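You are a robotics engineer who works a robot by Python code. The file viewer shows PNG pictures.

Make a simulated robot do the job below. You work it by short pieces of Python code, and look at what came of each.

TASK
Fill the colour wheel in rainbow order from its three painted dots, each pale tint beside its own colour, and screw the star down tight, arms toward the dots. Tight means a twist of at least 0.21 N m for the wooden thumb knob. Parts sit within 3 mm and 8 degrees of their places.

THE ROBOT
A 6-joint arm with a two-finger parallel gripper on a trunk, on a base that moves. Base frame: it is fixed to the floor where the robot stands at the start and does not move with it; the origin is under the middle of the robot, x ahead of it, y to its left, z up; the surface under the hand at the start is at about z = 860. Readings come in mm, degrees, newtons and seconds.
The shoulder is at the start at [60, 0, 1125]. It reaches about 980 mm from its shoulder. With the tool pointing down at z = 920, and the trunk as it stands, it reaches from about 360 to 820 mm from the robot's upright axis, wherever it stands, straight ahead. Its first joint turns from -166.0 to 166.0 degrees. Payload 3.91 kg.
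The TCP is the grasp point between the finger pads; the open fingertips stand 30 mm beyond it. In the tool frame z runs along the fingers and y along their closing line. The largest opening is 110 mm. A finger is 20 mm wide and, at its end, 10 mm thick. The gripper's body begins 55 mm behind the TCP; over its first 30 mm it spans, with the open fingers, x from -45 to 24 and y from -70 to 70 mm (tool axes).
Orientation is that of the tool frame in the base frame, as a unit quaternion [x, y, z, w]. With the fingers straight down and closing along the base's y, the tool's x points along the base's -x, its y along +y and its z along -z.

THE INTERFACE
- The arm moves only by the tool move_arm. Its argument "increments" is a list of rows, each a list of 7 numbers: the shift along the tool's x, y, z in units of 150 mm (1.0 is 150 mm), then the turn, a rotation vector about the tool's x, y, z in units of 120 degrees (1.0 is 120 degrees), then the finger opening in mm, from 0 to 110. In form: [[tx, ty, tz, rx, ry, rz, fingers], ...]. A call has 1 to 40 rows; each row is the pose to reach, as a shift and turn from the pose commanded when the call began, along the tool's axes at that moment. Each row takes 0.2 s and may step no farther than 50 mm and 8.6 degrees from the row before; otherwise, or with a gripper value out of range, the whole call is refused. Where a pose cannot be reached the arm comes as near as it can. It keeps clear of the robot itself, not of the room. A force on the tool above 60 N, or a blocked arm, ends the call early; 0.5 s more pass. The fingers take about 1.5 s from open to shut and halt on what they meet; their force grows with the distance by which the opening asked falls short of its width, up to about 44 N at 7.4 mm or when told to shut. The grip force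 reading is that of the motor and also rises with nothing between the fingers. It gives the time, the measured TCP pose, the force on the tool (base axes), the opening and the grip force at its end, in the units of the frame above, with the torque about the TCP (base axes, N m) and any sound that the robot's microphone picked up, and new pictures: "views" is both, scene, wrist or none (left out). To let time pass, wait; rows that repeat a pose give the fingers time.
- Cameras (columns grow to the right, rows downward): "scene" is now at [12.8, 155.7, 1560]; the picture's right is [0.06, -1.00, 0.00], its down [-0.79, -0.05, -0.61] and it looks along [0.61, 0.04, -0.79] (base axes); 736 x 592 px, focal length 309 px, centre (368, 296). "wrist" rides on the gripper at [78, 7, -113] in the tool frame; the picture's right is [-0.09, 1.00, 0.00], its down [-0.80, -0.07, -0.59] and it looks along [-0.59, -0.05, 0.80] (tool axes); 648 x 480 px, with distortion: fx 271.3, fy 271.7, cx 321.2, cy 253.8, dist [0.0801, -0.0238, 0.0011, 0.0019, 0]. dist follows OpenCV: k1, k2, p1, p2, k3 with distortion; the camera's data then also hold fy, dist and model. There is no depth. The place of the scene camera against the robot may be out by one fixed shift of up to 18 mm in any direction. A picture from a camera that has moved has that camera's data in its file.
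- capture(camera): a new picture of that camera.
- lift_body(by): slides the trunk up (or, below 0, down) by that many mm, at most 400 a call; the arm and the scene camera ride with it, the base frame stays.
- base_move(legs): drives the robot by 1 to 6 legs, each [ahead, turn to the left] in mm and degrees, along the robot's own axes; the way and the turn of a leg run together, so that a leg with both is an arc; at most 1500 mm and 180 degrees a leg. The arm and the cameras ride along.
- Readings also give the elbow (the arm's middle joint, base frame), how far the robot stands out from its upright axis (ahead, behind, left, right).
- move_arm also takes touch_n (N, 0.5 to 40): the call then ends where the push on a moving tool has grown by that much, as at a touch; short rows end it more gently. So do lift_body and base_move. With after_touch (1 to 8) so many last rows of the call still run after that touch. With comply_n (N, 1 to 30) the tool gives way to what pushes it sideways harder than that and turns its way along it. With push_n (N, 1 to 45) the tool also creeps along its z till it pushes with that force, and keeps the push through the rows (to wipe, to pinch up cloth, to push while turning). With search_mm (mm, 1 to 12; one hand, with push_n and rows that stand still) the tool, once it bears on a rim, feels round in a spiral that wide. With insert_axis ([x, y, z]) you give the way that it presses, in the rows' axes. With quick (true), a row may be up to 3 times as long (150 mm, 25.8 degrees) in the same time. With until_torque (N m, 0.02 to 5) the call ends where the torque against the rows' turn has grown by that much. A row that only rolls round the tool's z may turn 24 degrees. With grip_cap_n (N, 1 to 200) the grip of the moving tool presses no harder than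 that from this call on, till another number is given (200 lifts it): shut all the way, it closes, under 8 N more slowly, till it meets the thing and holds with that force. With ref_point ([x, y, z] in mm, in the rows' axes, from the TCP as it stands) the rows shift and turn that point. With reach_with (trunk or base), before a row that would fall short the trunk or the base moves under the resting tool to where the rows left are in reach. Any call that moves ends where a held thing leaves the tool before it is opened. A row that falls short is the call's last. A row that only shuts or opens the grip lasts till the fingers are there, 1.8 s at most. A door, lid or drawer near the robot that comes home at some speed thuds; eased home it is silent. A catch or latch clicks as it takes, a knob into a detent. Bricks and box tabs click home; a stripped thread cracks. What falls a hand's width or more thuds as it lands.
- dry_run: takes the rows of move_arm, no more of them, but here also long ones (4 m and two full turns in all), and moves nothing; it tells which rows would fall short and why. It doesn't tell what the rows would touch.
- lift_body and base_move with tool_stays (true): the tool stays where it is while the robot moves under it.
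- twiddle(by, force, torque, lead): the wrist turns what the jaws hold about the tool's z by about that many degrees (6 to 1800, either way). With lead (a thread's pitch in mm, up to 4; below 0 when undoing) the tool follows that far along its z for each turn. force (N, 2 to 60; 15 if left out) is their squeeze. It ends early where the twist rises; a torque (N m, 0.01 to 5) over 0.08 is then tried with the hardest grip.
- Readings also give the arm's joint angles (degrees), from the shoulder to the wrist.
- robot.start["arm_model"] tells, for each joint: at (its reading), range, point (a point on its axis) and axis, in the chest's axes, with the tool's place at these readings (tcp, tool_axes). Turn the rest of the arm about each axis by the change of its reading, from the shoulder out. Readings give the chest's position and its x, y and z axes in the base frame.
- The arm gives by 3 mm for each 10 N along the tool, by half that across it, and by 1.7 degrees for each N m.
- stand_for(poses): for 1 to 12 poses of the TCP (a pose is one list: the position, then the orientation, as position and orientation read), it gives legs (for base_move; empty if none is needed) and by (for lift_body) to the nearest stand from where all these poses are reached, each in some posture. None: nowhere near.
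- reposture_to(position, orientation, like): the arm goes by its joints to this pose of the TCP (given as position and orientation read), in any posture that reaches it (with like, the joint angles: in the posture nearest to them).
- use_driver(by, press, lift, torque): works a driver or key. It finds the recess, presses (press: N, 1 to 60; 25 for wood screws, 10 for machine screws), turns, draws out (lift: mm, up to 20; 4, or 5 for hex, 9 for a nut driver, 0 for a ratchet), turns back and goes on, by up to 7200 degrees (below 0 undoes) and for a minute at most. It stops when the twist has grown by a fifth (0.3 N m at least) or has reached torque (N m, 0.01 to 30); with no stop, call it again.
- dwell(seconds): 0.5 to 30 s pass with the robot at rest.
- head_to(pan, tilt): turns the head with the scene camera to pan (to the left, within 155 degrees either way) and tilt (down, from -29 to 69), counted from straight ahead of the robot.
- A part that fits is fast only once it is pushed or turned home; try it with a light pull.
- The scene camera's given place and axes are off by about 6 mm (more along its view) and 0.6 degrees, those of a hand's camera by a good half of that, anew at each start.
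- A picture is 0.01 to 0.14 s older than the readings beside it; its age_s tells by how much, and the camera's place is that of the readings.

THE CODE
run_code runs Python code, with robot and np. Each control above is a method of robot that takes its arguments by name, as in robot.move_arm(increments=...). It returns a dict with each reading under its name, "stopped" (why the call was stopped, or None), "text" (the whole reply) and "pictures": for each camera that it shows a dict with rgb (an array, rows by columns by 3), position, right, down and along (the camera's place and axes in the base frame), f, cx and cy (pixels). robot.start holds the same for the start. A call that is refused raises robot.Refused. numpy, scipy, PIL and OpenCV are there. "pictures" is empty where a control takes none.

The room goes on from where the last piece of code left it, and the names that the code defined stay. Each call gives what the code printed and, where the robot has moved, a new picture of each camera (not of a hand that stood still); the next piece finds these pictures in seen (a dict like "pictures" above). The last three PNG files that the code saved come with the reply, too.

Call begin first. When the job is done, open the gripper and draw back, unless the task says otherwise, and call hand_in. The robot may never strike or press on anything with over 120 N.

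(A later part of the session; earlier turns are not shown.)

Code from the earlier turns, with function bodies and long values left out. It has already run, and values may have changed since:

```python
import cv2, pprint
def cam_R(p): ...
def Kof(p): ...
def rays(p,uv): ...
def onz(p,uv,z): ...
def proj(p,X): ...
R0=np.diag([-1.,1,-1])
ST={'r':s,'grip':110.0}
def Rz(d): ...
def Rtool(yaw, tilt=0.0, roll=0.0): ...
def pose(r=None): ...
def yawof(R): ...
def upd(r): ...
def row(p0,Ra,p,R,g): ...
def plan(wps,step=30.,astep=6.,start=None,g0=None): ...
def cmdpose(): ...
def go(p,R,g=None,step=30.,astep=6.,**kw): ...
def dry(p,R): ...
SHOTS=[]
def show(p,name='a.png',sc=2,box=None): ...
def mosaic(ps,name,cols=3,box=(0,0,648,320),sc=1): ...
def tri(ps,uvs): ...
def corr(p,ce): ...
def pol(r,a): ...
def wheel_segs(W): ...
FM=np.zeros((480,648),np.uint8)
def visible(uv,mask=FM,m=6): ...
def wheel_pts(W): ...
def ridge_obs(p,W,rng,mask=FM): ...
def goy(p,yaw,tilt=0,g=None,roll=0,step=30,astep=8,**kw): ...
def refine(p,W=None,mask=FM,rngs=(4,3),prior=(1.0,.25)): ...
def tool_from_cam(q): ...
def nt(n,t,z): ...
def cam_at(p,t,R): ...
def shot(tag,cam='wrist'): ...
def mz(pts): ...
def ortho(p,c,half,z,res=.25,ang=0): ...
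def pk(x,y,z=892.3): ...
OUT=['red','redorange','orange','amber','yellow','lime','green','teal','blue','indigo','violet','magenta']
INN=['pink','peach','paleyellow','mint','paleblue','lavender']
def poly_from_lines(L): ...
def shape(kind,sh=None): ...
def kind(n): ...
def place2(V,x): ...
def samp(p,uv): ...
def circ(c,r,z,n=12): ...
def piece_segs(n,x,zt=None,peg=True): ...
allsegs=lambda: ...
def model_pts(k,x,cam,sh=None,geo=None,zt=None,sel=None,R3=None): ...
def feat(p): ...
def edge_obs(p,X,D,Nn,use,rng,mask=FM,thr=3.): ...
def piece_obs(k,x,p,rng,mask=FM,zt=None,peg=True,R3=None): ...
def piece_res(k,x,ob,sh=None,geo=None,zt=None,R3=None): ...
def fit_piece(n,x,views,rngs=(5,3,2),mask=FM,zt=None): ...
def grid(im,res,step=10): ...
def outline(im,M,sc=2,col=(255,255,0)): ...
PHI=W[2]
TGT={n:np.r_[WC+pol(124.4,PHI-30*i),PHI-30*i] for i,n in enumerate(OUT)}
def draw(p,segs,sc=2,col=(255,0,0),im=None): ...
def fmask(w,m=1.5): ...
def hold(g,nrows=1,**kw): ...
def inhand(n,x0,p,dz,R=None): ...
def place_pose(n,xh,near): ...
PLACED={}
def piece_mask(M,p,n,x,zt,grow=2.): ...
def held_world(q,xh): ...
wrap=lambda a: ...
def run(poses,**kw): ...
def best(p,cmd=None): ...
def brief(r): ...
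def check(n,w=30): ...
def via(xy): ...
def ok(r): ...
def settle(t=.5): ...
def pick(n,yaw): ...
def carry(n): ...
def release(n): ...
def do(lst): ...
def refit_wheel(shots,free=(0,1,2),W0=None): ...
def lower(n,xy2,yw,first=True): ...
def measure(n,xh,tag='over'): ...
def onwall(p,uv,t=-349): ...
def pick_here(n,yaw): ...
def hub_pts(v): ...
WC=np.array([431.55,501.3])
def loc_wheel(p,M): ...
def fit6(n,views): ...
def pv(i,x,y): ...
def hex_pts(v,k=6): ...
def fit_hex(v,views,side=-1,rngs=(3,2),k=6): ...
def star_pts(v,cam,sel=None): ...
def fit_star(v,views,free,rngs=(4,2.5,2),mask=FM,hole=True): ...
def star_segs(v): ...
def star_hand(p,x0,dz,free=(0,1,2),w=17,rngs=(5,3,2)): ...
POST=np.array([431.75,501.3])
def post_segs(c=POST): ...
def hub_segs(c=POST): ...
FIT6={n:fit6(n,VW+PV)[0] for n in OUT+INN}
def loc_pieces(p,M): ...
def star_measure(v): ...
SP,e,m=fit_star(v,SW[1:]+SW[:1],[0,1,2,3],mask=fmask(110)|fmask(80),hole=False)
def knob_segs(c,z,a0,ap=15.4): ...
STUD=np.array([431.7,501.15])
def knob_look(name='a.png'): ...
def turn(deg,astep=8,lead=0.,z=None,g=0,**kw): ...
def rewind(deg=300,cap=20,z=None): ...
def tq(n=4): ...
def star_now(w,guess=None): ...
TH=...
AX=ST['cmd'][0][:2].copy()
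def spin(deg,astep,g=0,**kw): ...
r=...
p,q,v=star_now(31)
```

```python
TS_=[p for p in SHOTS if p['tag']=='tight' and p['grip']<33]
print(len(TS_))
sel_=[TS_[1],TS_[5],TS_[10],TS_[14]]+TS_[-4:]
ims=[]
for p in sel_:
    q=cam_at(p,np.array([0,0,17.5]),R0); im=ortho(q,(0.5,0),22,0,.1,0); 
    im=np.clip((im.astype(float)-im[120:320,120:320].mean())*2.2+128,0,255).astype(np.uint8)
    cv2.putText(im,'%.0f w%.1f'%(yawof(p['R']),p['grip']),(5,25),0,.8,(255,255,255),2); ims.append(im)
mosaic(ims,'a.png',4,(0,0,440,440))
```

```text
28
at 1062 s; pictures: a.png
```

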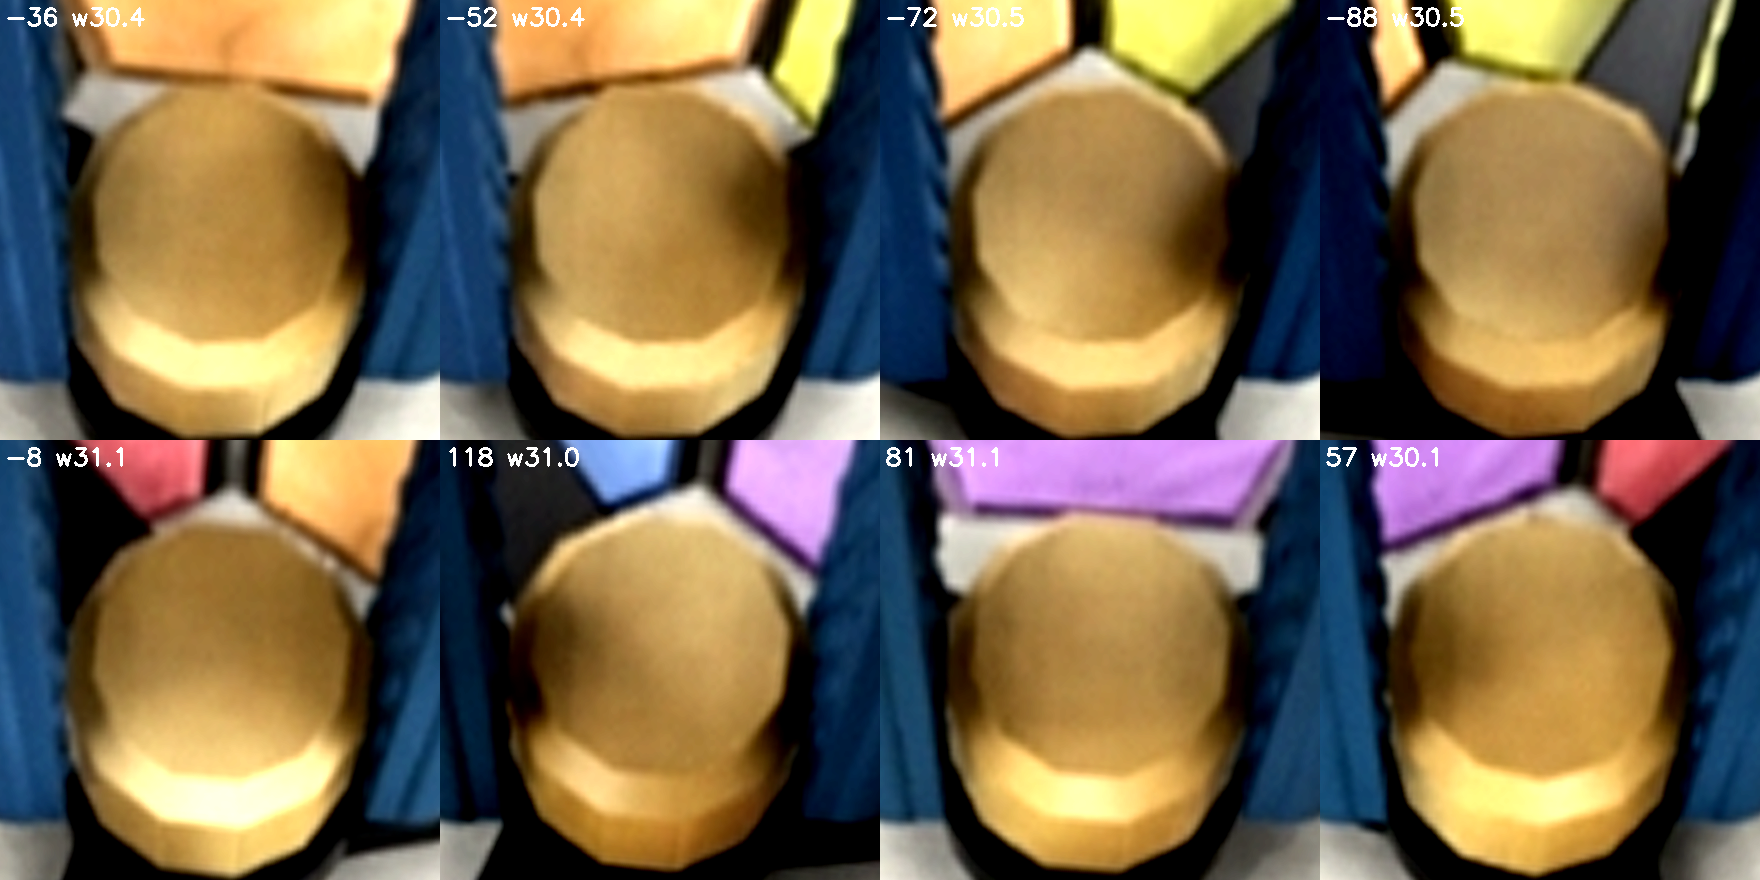

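```python
ST['cmd']=pose(); hold(44,1)
ok(goy(np.r_[432.0,501.3,932.2],ST['yaw']+13,0,44,step=2,astep=4)); ST['TH']-=13
print('zero',settle(3)['ft_torque'])
r=hold(0,2,grip_cap_n=200); brief(r); r=settle(3); print('base',r['ft_torque'],r['contact_force'])
pa=shot('tight')
r=spin(36,1.5,until_torque=.28)
pb=shot('tight'); p,q,v=star_now(31)
def knobims(ps):
    ims=[]
    for p in ps:
        q=cam_at(p,np.array([0,0,17.5]),R0); im=ortho(q,(0.5,0),24,0,.1,0)
        im=np.clip((im.astype(float)-im[140:340,140:340].mean())*2.2+128,0,255).astype(np.uint8)
        cv2.putText(im,'%.0f w%.1f'%(yawof(p['R']),p['grip']),(5,25),0,.8,(255,255,255),2); ims.append(im)
    mosaic(ims,'a.png',len(ims),(0,0,480,480))
knobims([pa,pb])
```

```text
zero [0.01, -0.01, -0.02]
t 1068.4 p [431.3 501.7 933.9] yaw 70.3 F [0.1, -0.4, 0.1] T [0.02, -0.01, 0.03] w 31.2 gf 44.1 J7 -16.6 
base [-0.02, -0.03, -0.01] [0.1, -0.9, 0.8]
TH -12.2 yaw 44.2 T [0.03, 0.09, -0.03] F [-1.2, -0.4, 1.3] w 29.4 44.4 ['stopped in row 19: the torque grew by the amount asked; the commanded pose is now the measured one']
   star angle err -1.66 (0.15,26); d [ 0.23 -1.06 -0.3  -0.2  -0.05 -0.03]
at 1079 s; pictures: scene, wrist, a.png
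```

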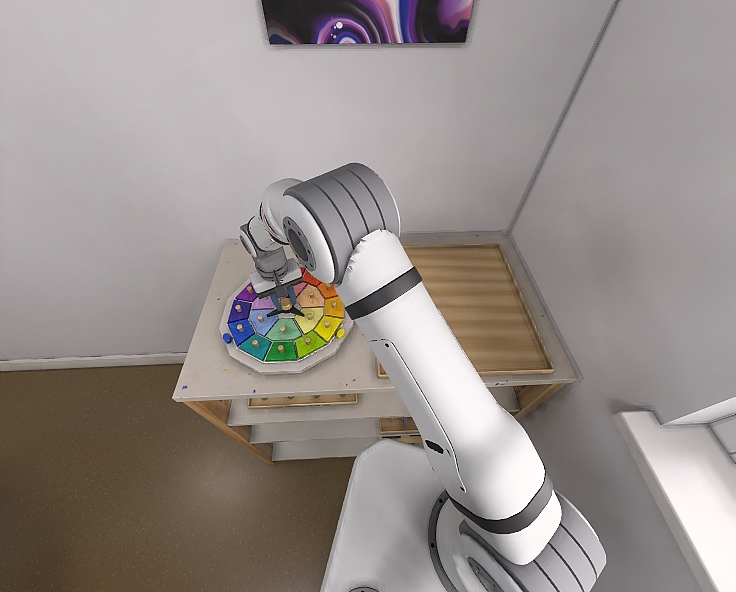

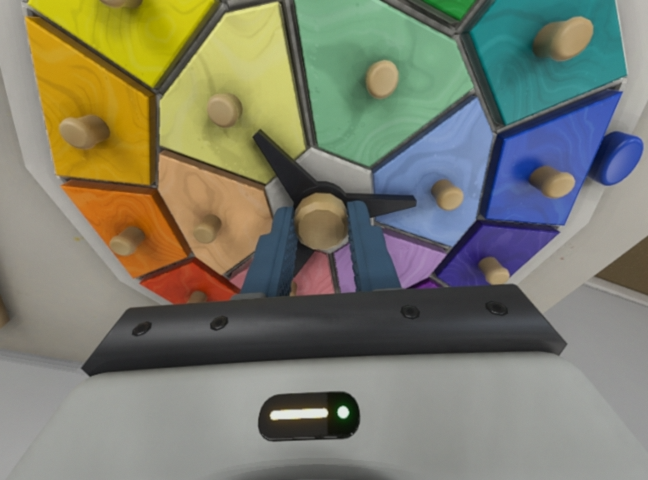

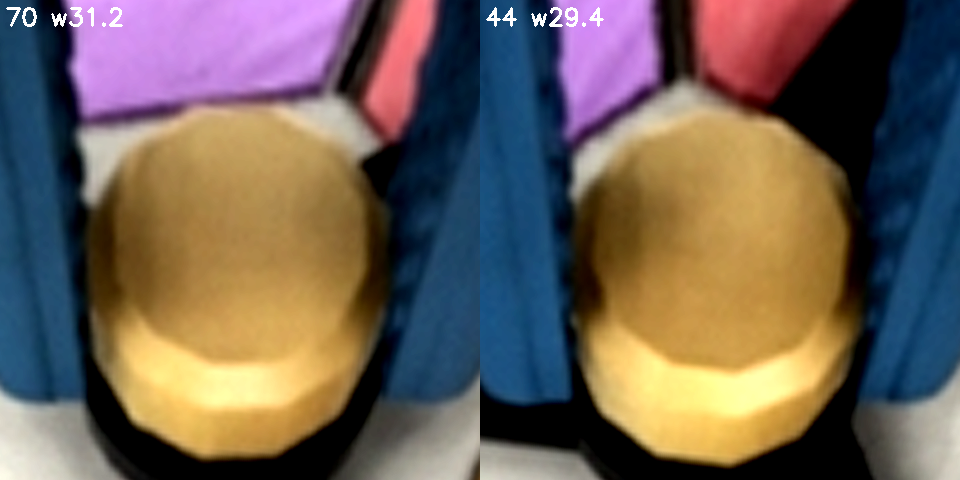

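```python
ST['TH']-=8
base=0.
for i in range(5):
    r=spin(8,2,until_torque=float(np.clip(.41-base,.1,.42)))
    if r['stopped']: break
    h=[settle(1)['ft_torque'][2] for _ in range(2)]; base=h[-1]; print('   held',h)
    if np.mean(h)>.23: break
pb2=shot('tight'); p,q,v=star_now(31); knobims([pb,pb2])
```

```text
TH -12.9 yaw 36.9 T [-0.09, -0.09, 0.17] F [-0.7, -0.9, 0.6] w 29.4 43.9 []
   held [0.01, 0.11]
TH -5.1 yaw 29.1 T [0.04, 0.01, 0.3] F [-0.6, -0.4, 2.7] w 29.4 44.2 []
   held [0.06, -0.03]
TH 2.0 yaw 22.0 T [0.03, -0.02, 0.35] F [-0.3, -0.9, 0.9] w 29.4 43.9 []
   held [0.09, 0.0]
TH 9.4 yaw 14.6 T [-0.06, 0.02, 0.36] F [0.5, -0.8, 2.6] w 29.4 43.6 []
   held [0.14, 0.1]
TH 11.4 yaw 12.6 T [-0.06, -0.02, -0.18] F [-0.8, 0.3, 0.8] w 29.4 44.1 ['stopped in row 3: the torque grew by the amount asked; the commanded pose is now the measured one']
   star angle err -5.69 (0.09,30); d [ 0.87 -0.91 -0.1  -0.08  0.04 -0.05]
at 1095 s; pictures: scene, wrist, a.png
```

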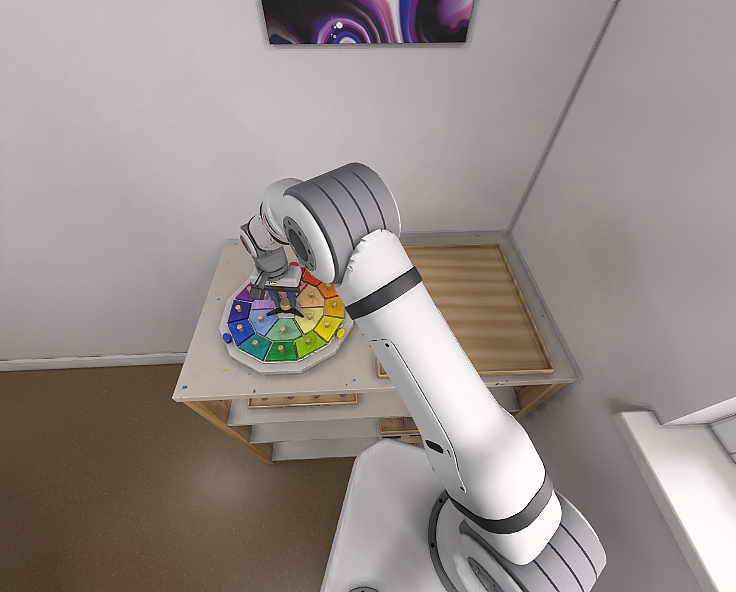

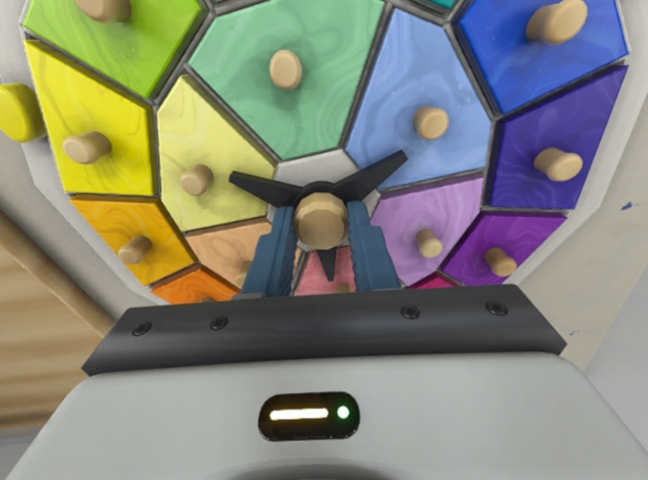

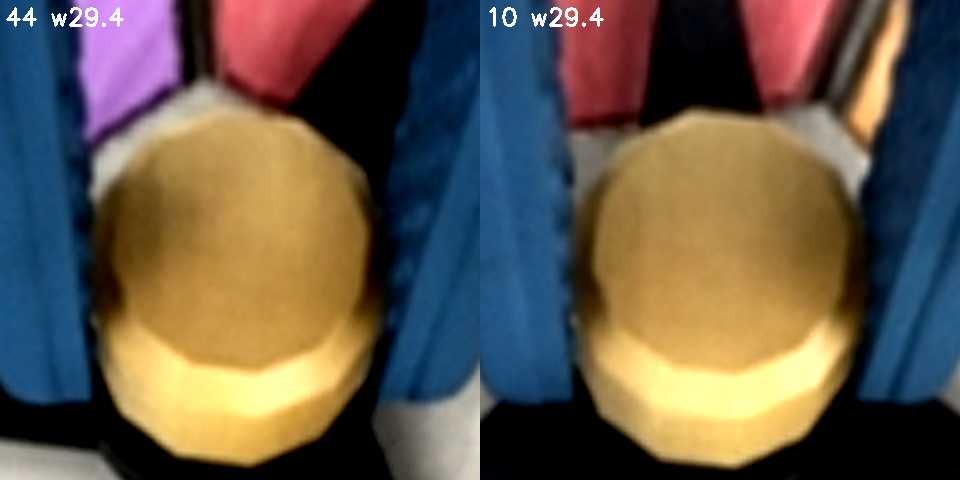

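```python
ST['yaw']=yawof(pose()[1]); YT=ST['yaw']; ST['TH']=12.; print(YT)
ST['cmd']=pose(); AX=np.array([431.9,501.3]); c=cmdpose()[0]; print(c)
AX=(AX+c[:2])/2
r=turn(-30,3,lead=1); brief(r); r=turn(-150,7,lead=1); brief(r); ST['sa']+=2; p,q,v=star_now(31); pc=p
hold(44,1); ok(goy(np.r_[AX,933.2],YT,0,44,astep=8)); settle()
r=hold(0,2,grip_cap_n=25); brief(r)
r=turn(-150,8,lead=1); brief(r); p,q,v=star_now(31); pd=p
YK=ST['yaw']; r=hold(44,1); ok(goy(np.r_[AX,940],ST['yaw'],0,80,step=4))
knobims([pb2,pc,pd])
```

```text
10.212483441080572
[429.8 501.9 933.1]
t 1097.3 p [429.9 502.2 933.1] yaw 40.1 F [-4.1, -0.9, 0.1] T [0.0, -0.07, -0.23] w 29.4 gf 44.1 J7 13.4 
t 1102.1 p [431.2 501.4 933.2] yaw -169.2 F [-5.5, 1.5, -0.1] T [0.01, 0.15, -0.04] w 29.4 gf 43.8 J7 -137.6 
   star angle err -4.04 (0.30,16); d [-0.2  -0.59 -0.03  0.02 -0.01 -0.64]
t 1110.5 p [432.9 501.3 933.6] yaw 10.6 F [-0.7, -0.5, 0.0] T [0.08, -0.05, -0.06] w 29.7 gf 24.4 J7 43.1 
t 1114.7 p [432.2 501.9 932.4] yaw 160.7 F [-5.6, 0.8, -0.2] T [0.02, 0.16, -0.02] w 29.7 gf 24.6 J7 -107.6 
   star angle err -4.10 (0.42,26); d [-1.14 -0.54  0.26  0.09 -0.01  0.04]
at 1117 s; pictures: scene, wrist, a.png
```

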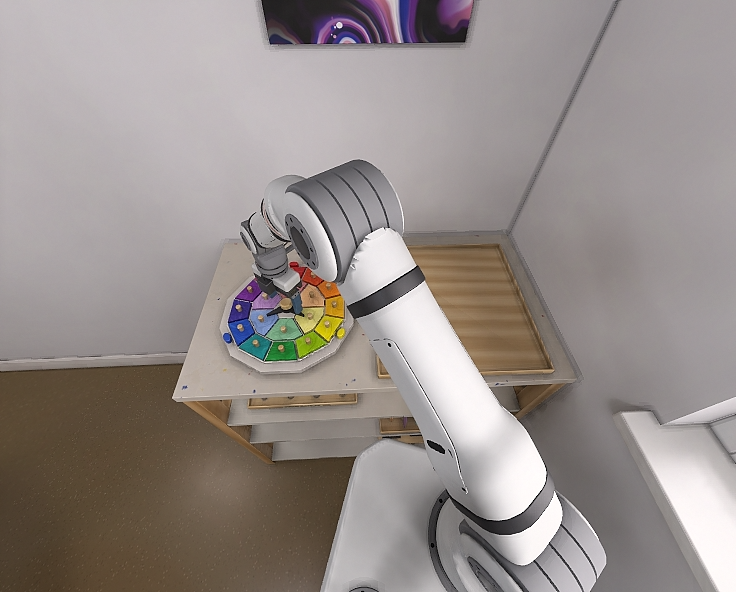

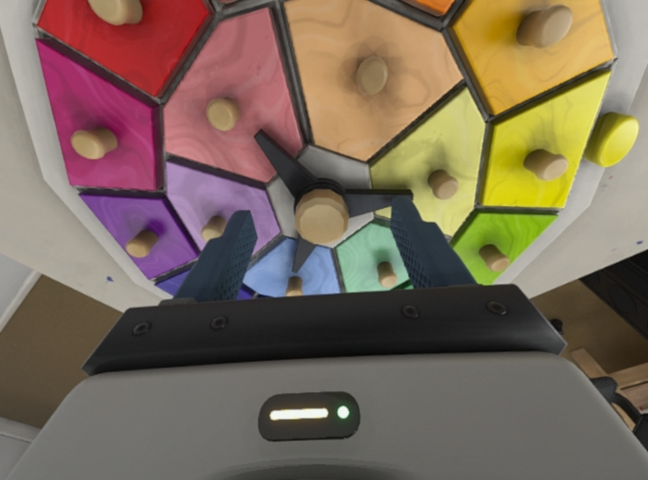

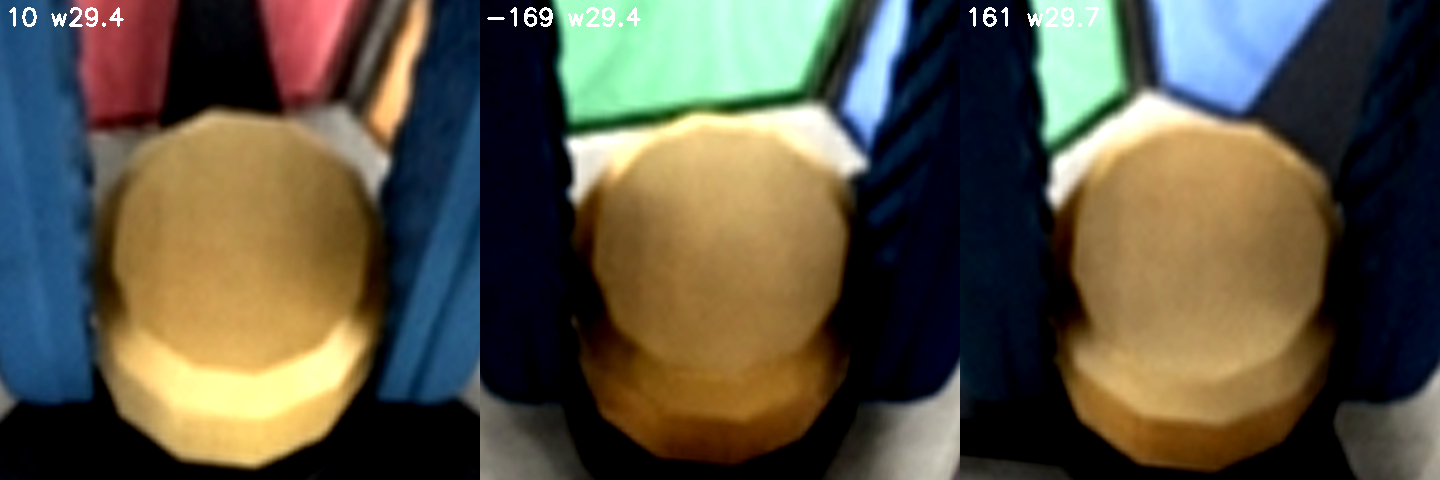

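```python
def survey(yaws,z=985,tilt=0):
    out=[]
    for i,yaw in enumerate(yaws):
        ok(goy(np.r_[POST+pol(12,yaw),z+6*(i%2)],yaw,tilt,110)); settle(); out.append(shot('survey'))
    return out
def wheel_shift(views):
    ds=[]
    for p in views:
        M=fmask(110); cv2.circle(M,proj(p,np.r_[POST,905])[0].astype(int).tolist(),25,1,-1)
        for k in range(3):
            a,b=proj(p,[np.r_[POST,895],np.r_[POST+pol(58,ST['sa']+120*k),895]]).astype(int).tolist(); cv2.line(M,a,b,1,22)
        q,d,e,m=loc_pieces(p,M); ds.append(np.r_[onz(p,proj(q,np.r_[POST,889]),889)[0][:2]-POST,-d[5]])
    return np.array(ds)
ok(goy(np.r_[AX,985],ST['yaw'],0,110))
SV2=survey([160,90,20,-50,20])
ds=wheel_shift(SV2); print(ds,ds.mean(0))
print([np.round(p['tcp']-p['cmd'][0],1) for p in SV2])
```

```text
[[-0.01  0.13 -0.06]
 [ 1.05  0.66 -0.05]
 [ 1.2  -0.29 -0.02]
 [ 0.96  0.02  0.02]
 [ 1.71 -0.54  0.08]] [ 0.98 -0.   -0.01]
[array([ 2.2,  0.5, -0.1]), array([ 1.3,  0.2, -0.9]), array([-0.4, -0.2, -0.6]), array([ 0.4,  0.1, -0.8]), array([ 1. , -0.8,  1.6])]
at 1130 s; pictures: scene, wrist
```

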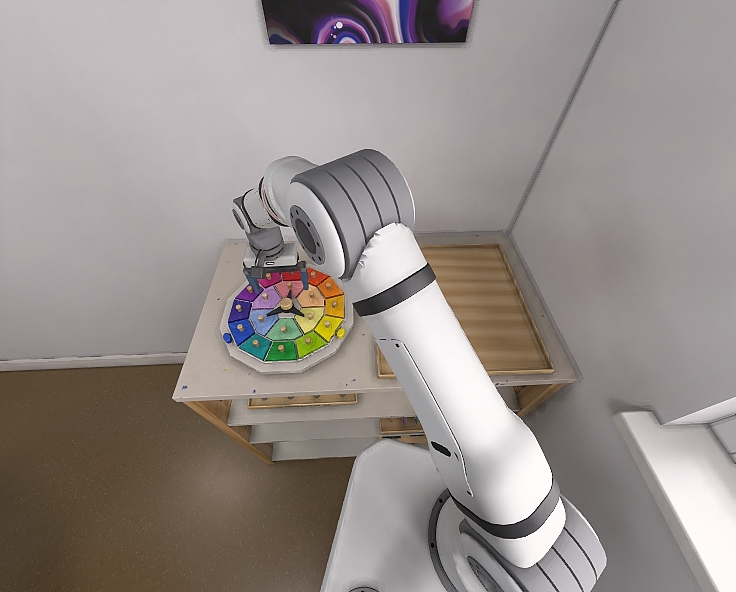

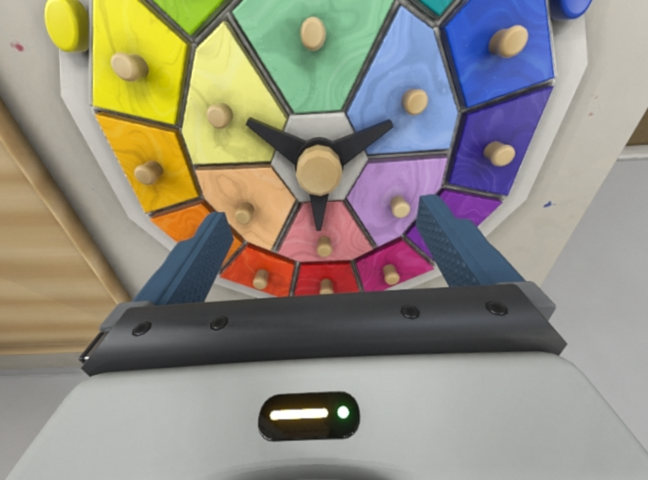

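```python
AX=np.array([432.7,501.25])
for k in FIT6: FIT6[k][0]+=1.0
POST=POST+[1,0]; SP[0]+=1.0; STUD=STUD+[1,0]
ok(goy(np.r_[AX,940],14,0,80,step=12,astep=8)); ok(goy(np.r_[AX,923.5],14,0,80,step=2,touch_n=4)); brief(settle())
r=turn(-9,2,g=80); p,q,v=star_now(80)
for i in range(12):
    r=turn(-2 if v[2]-PHI<1.5 else -1,.6,g=80); print('yaw %.1f'%ST['yaw'],r['ft_torque'],r['contact_force'])
    p,q,v=star_now(80)
    if v[2]-PHI>4.8 or abs(r['ft_torque'][2])>.16: break
r=turn(8,2,g=80); ok(goy(np.r_[AX,933.4],ST['yaw'],0,80,step=3))
```

```text
t 1134.1 p [432.5 500.9 924. ] yaw 14.1 F [0.5, 0.3, -0.2] T [-0.02, 0.01, 0.02] w 79.7 gf 0.0 J7 39.4 
   star angle err -3.67 (0.25,31); d [-0.17 -0.24 -0.26 -0.11 -0.08 -0.35]
yaw 25.0 [0.02, -0.01, 0.0] [-0.9, -0.2, 0.3]
   star angle err -3.59 (0.20,30); d [-0.01 -0.   -0.32 -0.12 -0.13 -0.13]
yaw 27.0 [0.01, 0.0, 0.0] [-0.2, -0.3, 0.6]
   star angle err -1.38 (0.36,30); d [-0.3   0.01 -0.12 -0.11 -0.1  -0.16]
yaw 29.0 [0.0, 0.0, 0.0] [-0.1, 0.8, 0.0]
   star angle err 0.47 (0.39,30); d [-0.05 -0.13 -0.01 -0.15 -0.14 -0.27]
yaw 31.0 [0.0, 0.0, 0.0] [-0.8, 1.2, 0.6]
   star angle err 2.27 (0.37,29); d [-0.42 -0.6   0.38 -0.12 -0.06 -0.22]
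yaw 32.0 [-0.01, -0.03, 0.01] [0.2, 0.2, 0.2]
   star angle err 3.85 (0.30,30); d [-0.18 -0.29 -0.16 -0.13 -0.03 -0.26]
yaw 33.0 [0.0, -0.01, -0.01] [-0.3, 1.0, 0.2]
   star angle err 4.75 (0.33,29); d [ 0.04 -0.4  -0.01 -0.09 -0.05 -0.22]
yaw 34.0 [-0.03, 0.0, 0.01] [-0.6, -0.2, 0.3]
   star angle err 5.67 (0.26,30); d [ 0.13 -0.33 -0.27 -0.16 -0.08 -0.07]
at 1144 s; pictures: scene, wrist
```

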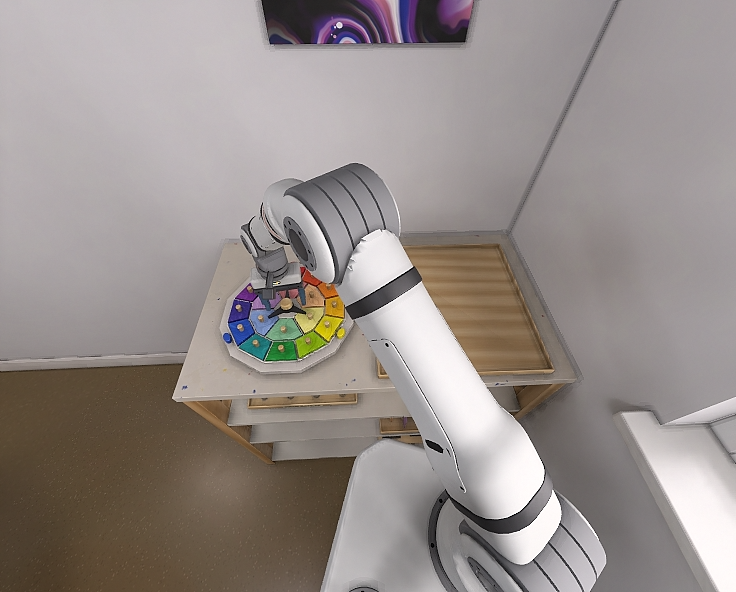

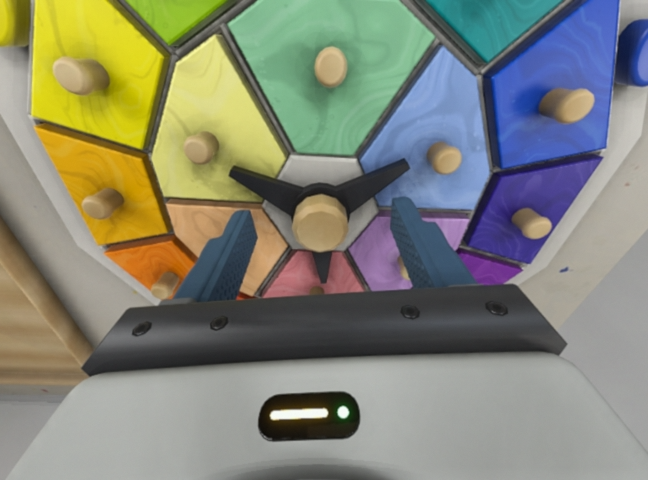

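```python
ok(goy(np.r_[AX,933.4],YK,0,44,astep=8)); settle()
r=hold(0,2,grip_cap_n=25); brief(r)
r=turn(180,8,lead=1,until_torque=.2); brief(r); assert not r['stopped']
p,q,v=star_now(31)
hold(44,1); ok(goy(np.r_[AX,932.2],YK,0,44,astep=8)); settle()
r=hold(0,2,grip_cap_n=200); brief(r); r=settle(2); print('base',r['ft_torque'],r['contact_force'])
pa=shot('tight')
ang=np.r_[np.linspace(0,90,14)[1:],np.linspace(90,156,28)[1:]]
rows=[[0,0,(a/360)/150.,0,0,a/120.,0] for a in ang]
y0=yawof(pose()[1])
r=upd(robot.move_arm(increments=rows,until_torque=.41)); ST['cmd']=None
dy=(y0-yawof(pose()[1]))%360; ST['yaw']=YK-dy; ST['TH']=-138+dy; print('TH',ST['TH']); print(r['text'])
ST['sa']-=4; pb=shot('tight'); p,q,v=star_now(31); knobims([pa,pb])
```

```text
t 1150.2 p [432.4 501.4 933.2] yaw 160.3 F [0.2, -0.8, 0.8] T [-0.08, -0.01, -0.02] w 29.7 gf 25.0 J7 -106.8 
t 1155.2 p [432.2 501.4 932.8] yaw -19.8 F [-3.8, -2.7, -0.9] T [-0.04, 0.03, 0.03] w 29.7 gf 24.9 J7 72.8 
   star angle err 5.54 (0.20,19); d [ 0.08 -0.27 -0.68  0.05  0.2   0.62]
t 1163.3 p [432.5 500.8 932.1] yaw 160.1 F [-1.1, -1.9, 0.3] T [-0.01, 0.01, -0.02] w 29.7 gf 44.2 J7 -106.7 
base [-0.03, 0.02, 0.01] [-1.2, -1.9, 0.0]
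TH 14.166891532561692
t: 1174.6
position: [432.6, 500.9, 931.9]
orientation: [-0.069, 0.998, 0.0, -0.001]
contact_force: [0.2, -1.5, 0.9]
ft_torque: [0.04, 0.03, -0.27]
grip_width: 29.7
gripper_force: 44.0
joint angles: [-53.3, 48.9, 0.0, 83.4, 0.1, 47.8, 45.2]
elbow: [253.5, 260.2, 1360.8]
joints allow a turn about the tool's z of: [120.0, -210.0]
trunk travel left (down, up): [-550.0, 60.0]
robot x, y, heading: [3.9, 5.4, -0.2]
stands out: [491.0, 260.0, 561.0, 263.0]
chest position: [-0.2, 0.7, 1125.8]
chest axes: [[1.0, 0.0, -0.0001], [0.0, 1.0, -0.0001], [0.0001, 0.0001, 1.0]]
head pan, tilt: [15.0, 52.1]
stopped in row 40: the torque grew by the amount asked; the commanded pose is now the measured one
   star angle err 2.45 (0.19,31); d [ 0.27  0.01  0.57 -0.15  0.16 -0.04]
at 1175 s; pictures: scene, wrist, a.png
```

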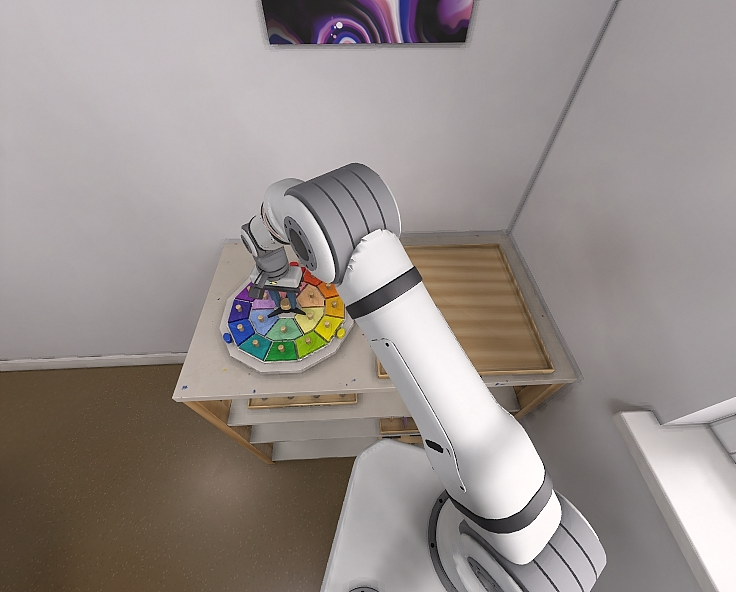

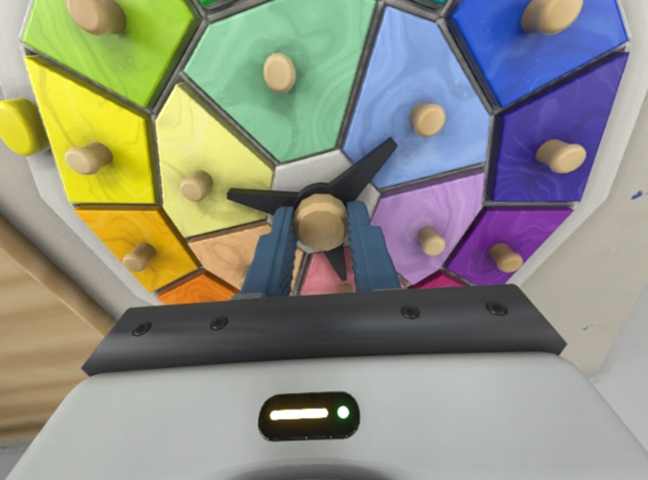

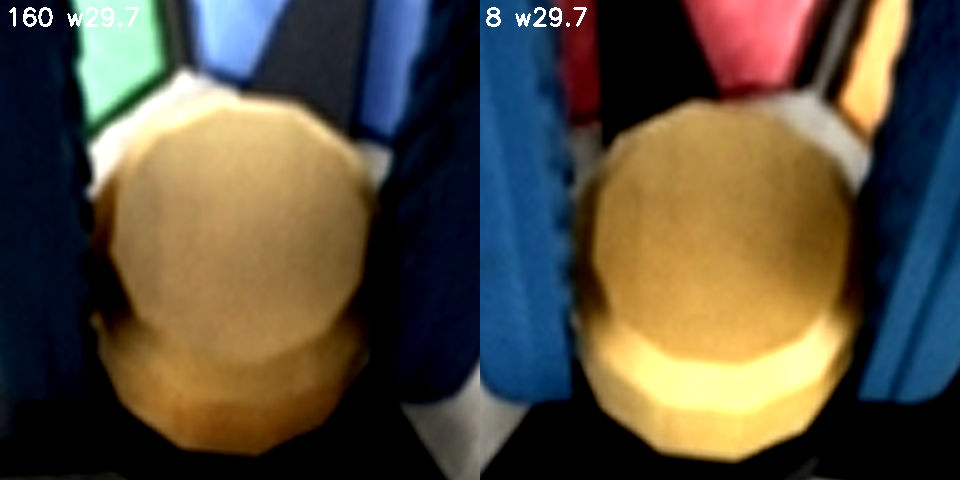

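```python
print(settle(1)['ft_torque'])
r=spin(3.5,1.2); print(r['text'].split('\n')[-1])
print(settle(1)['ft_torque']); p,q,v=star_now(31)
ST['cmd']=pose(); r=hold(50,1); brief(r)
ok(goy(np.r_[cmdpose()[0][:2],960],ST['yaw'],0,50,step=6)); ok(goy(np.r_[POST,1000],ST['yaw'],0,110,step=15))
VW=[]
for (yaw,tilt,z) in [(-60,10,1020),(-100,0,960),(10,10,1020),(60,0,960),(130,10,1020),(195,10,1020),(100,0,1000),(17,20,1070)]:
    ok(goy(np.r_[POST,z],yaw,tilt,110)); settle(); VW.append(shot('final'))
for n in OUT+INN: PLACED[n]=FIT6[n][:3].copy()
ZW=888.7
res_=[]
for n in OUT+INN:
    v,e,m=fit6(n,VW); res_.append(np.r_[v[:2]-TGT[n][:2],wrap(v[2]-TGT[n][2]),v[3:]])
res_=np.array(res_); sh=res_[:,:2].mean(0); print('wheel shift',sh)
for n,x in zip(OUT+INN,res_): print('%-10s dxy'%n,x[:2]-sh,'dth %.1f z %.1f tilt'%(x[2],x[3]),x[4:])
v=SP.copy(); v[2]=ST['sa']
def kmask(p):
    M=fmask(110); cv2.circle(M,proj(p,np.r_[POST,908])[0].astype(int).tolist(),30,1,-1); return M
M=np.zeros_like(FM)
for p in VW[:7]: M|=kmask(p)
SF,e,m=fit_star(v,VW[:7],[0,1,2,3],mask=M,hole=False); print('star',SF[:2]-WC-sh,SF[2]-PHI,SF[3],e,m)
print('knob',fit_hex([*POST,ST['yaw']-8,15.4,913],VW[:7],k=12))
show(ortho(VW[-1],POST,200,889,.4,17.9),'a.png',1)
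```

```text
[-0.1, 0.0, -0.06]
TH 17.2 yaw 5.1 T [0.07, 0.03, 0.17] F [-1.7, -0.1, 1.0] w 29.7 44.1 []
head pan, tilt: [15.0, 52.1]
[0.0, 0.01, 0.09]
   star angle err 2.17 (0.17,30); d [ 0.04  0.31  0.33 -0.05  0.1  -0.12]
t 1178.7 p [433.9 500.4 932.3] yaw 4.9 F [0.4, 0.0, -0.1] T [0.01, 0.01, -0.04] w 50.4 gf 0.0 J7 48.5 
wheel shift [ 0.92 -0.11]
red        dxy [-0.26  0.58] dth 0.1 z 889.3 tilt [-0.43  0.37]
redorange  dxy [ 0.76 -0.33] dth 0.4 z 889.3 tilt [-0.    0.22]
orange     dxy [ 1.23 -0.15] dth 0.2 z 889.3 tilt [-0.37  0.13]
amber      dxy [0.43 0.51] dth -0.1 z 889.9 tilt [-0.01  0.75]
yellow     dxy [0.57 0.25] dth 0.3 z 888.6 tilt [-0.33  0.35]
lime       dxy [ 0.29 -0.48] dth 0.1 z 888.5 tilt [-0.26  0.46]
green      dxy [-0.67 -0.77] dth -0.1 z 888.9 tilt [ 0.43 -0.13]
teal       dxy [-0.68 -0.13] dth 0.0 z 889.1 tilt [ 0.21 -0.14]
blue       dxy [0.32 0.35] dth 0.4 z 889.0 tilt [-0.29  0.36]
indigo     dxy [-0.94  0.3 ] dth -0.6 z 888.3 tilt [ 0.1  -0.31]
violet     dxy [-0.6  -0.28] dth 0.2 z 888.3 tilt [ 0.65 -0.04]
magenta    dxy [0.17 0.93] dth -0.2 z 888.7 tilt [-0.15 -0.25]
pink       dxy [-0.21  0.66] dth 0.3 z 888.3 tilt [ 0.47 -0.95]
peach      dxy [-0.15 -0.67] dth 0.2 z 888.4 tilt [-0.02  0.12]
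paleyellow dxy [ 0.97 -0.04] dth 0.5 z 888.5 tilt [-0.82 -0.02]
mint       dxy [-0.46  0.14] dth 0.4 z 888.4 tilt [-0.11  0.85]
paleblue   dxy [-0.66 -0.98] dth 0.4 z 888.5 tilt [0.21 0.11]
lavender   dxy [-0.11  0.13] dth 0.5 z 887.9 tilt [ 0.87 -0.14]
star [ 0.3  -0.27] 2.161220607300965 898.1926110946027 0.101068928682809 170
knob (array([432.6 , 500.96,   1.12,  15.44, 913.32]), np.float64(0.16674319860260145), 147)
at 1204 s; pictures: scene, wrist, a.png
```

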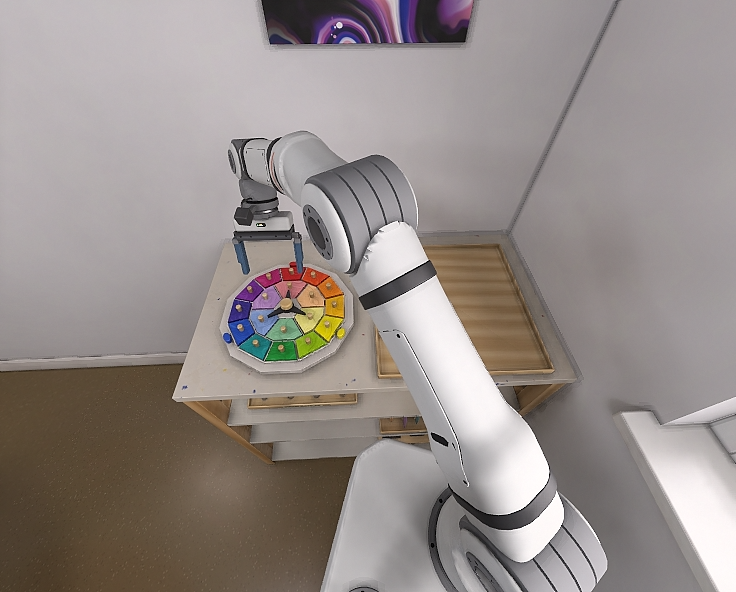

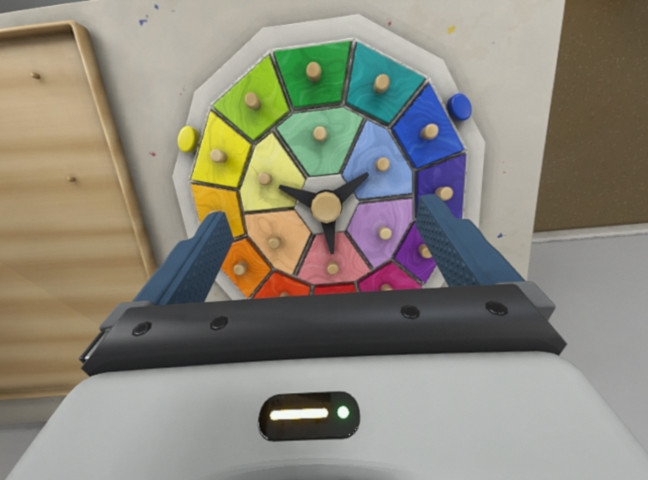

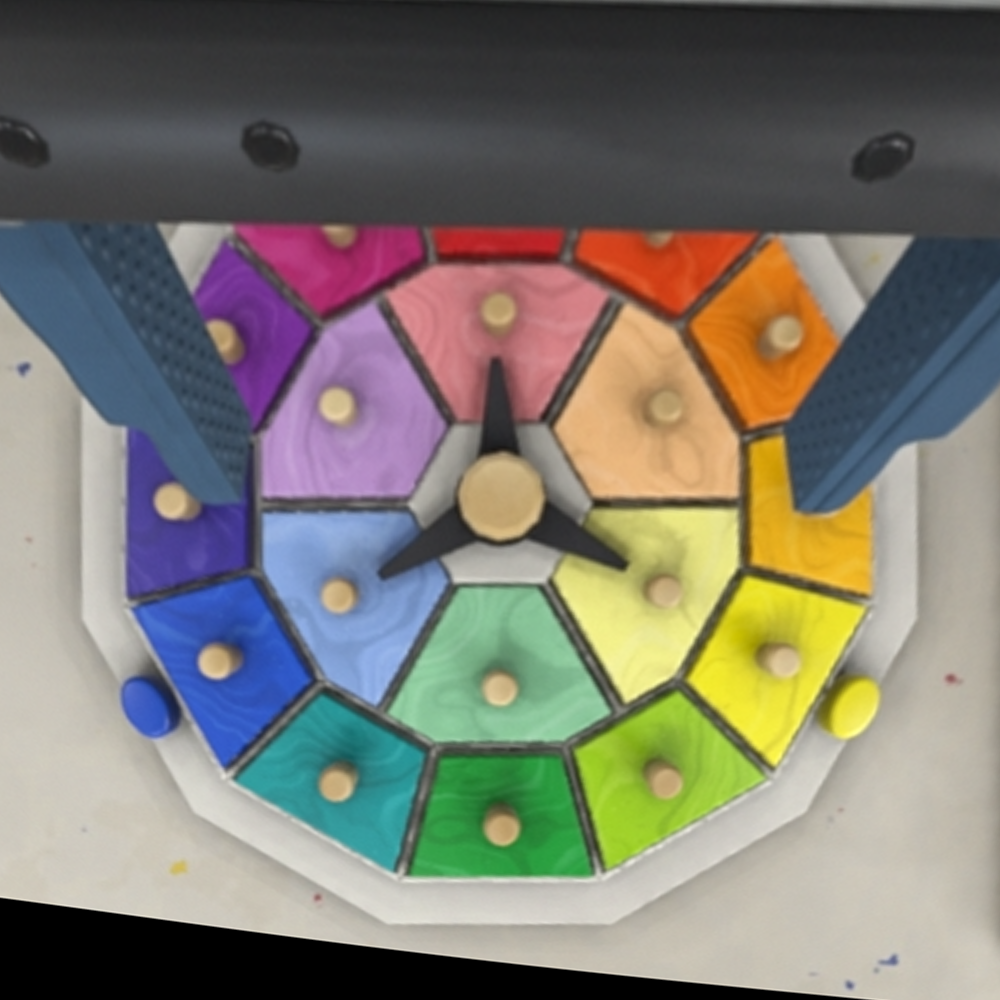

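```python
AX=np.array([432.55,501.1])
ok(goy(np.r_[AX,980],5,0,44,step=20)); ok(goy(np.r_[AX,945],5,0,44,step=10)); ok(goy(np.r_[AX,932.3],5,0,44,step=3,touch_n=5))
r=hold(0,2,grip_cap_n=200); brief(r); r=settle(3); print('base',r['ft_torque'],r['contact_force'])
pa=shot('tight')
r=spin(5,.6,until_torque=.28); print(r['text'])
pb=shot('tight'); p,q,v=star_now(31); knobims([pa,pb])
```

```text
t 1209.3 p [433.4 499.8 931.7] yaw 5.0 F [-0.7, -1.6, 2.0] T [0.03, -0.05, -0.03] w 29.3 gf 44.2 J7 48.3 
base [-0.05, 0.0, 0.07] [-0.4, -1.8, 0.6]
TH 17.6 yaw 4.5 T [0.02, 0.02, -0.04] F [0.3, 0.3, 1.0] w 29.3 44.0 ['stopped in row 3: the torque grew by the amount asked; the commanded pose is now the measured one']
t: 1213.3
position: [433.4, 499.8, 931.7]
orientation: [-0.04, 0.999, -0.001, -0.001]
contact_force: [0.3, 0.3, 1.0]
ft_torque: [0.02, 0.02, -0.04]
grip_width: 29.3
gripper_force: 44.0
joint angles: [-53.4, 48.9, 0.0, 83.6, 0.0, 47.6, 48.7]
elbow: [256.1, 260.8, 1357.9]
joints allow a turn about the tool's z of: [120.0, -220.0]
trunk travel left (down, up): [-550.0, 60.0]
robot x, y, heading: [3.9, 5.4, -0.2]
stands out: [491.0, 260.0, 561.0, 263.0]
chest position: [-0.2, 0.6, 1125.9]
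chest axes: [[1.0, 0.0, -0.0001], [0.0, 1.0, 0.0], [0.0001, 0.0, 1.0]]
head pan, tilt: [15.0, 52.1]
stopped in row 3: the torque grew by the amount asked; the commanded pose is now the measured one
   star angle err 1.99 (0.14,31); d [-0.91  0.34  0.17 -0.08  0.16 -0.05]
at 1213 s; pictures: scene, wrist, a.png
```

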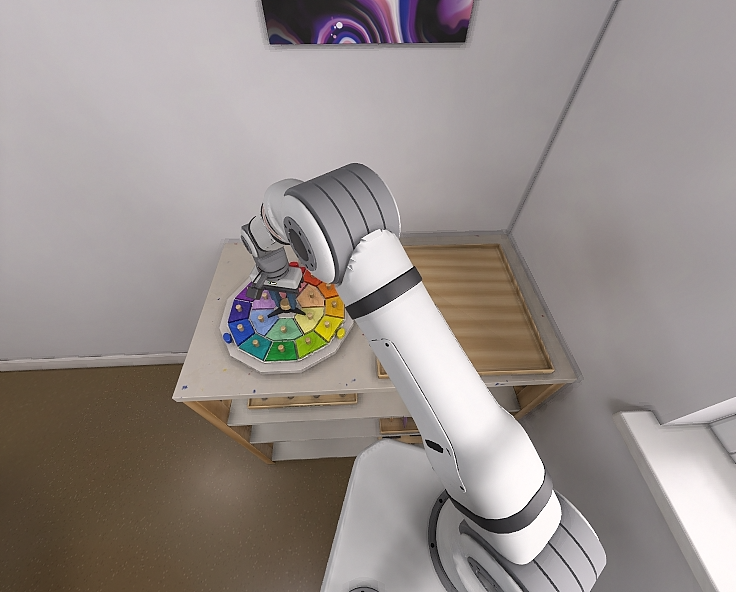

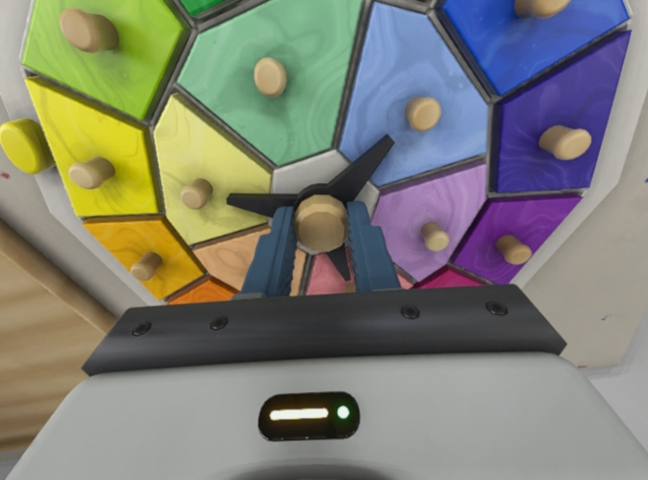

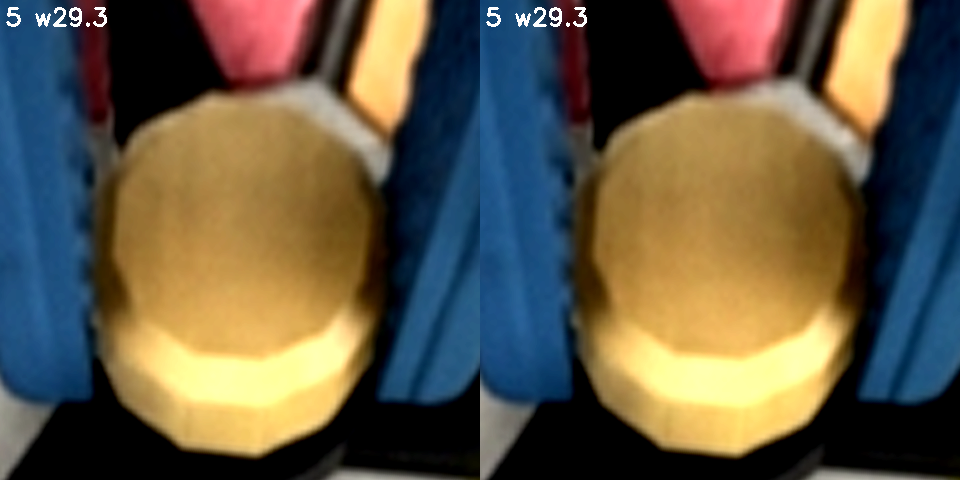

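```python
ST['cmd']=pose(); r=hold(50,1)
ok(goy(np.r_[cmdpose()[0][:2],965],ST['yaw'],0,50,step=6)); ok(goy(np.r_[POST,1080],17,20,110,step=20)); settle()
pf=shot('final')
ok(goy([420,150,1150],10,0,110,step=25)); r=settle(2); brief(r)
sc=shot('end','scene'); show(sc,'a.png',5,(190,220,400,400)); show(pf,'b.png',3,(130,0,530,310))
```

```text
t 1223.4 p [ 421.5  150.  1149.2] yaw 10.2 F [0.1, 0.7, 0.4] T [-0.01, 0.01, 0.05] w 109.9 gf 0.1 J7 12.3
at 1223 s; pictures: scene, wrist, a.png, b.png
```

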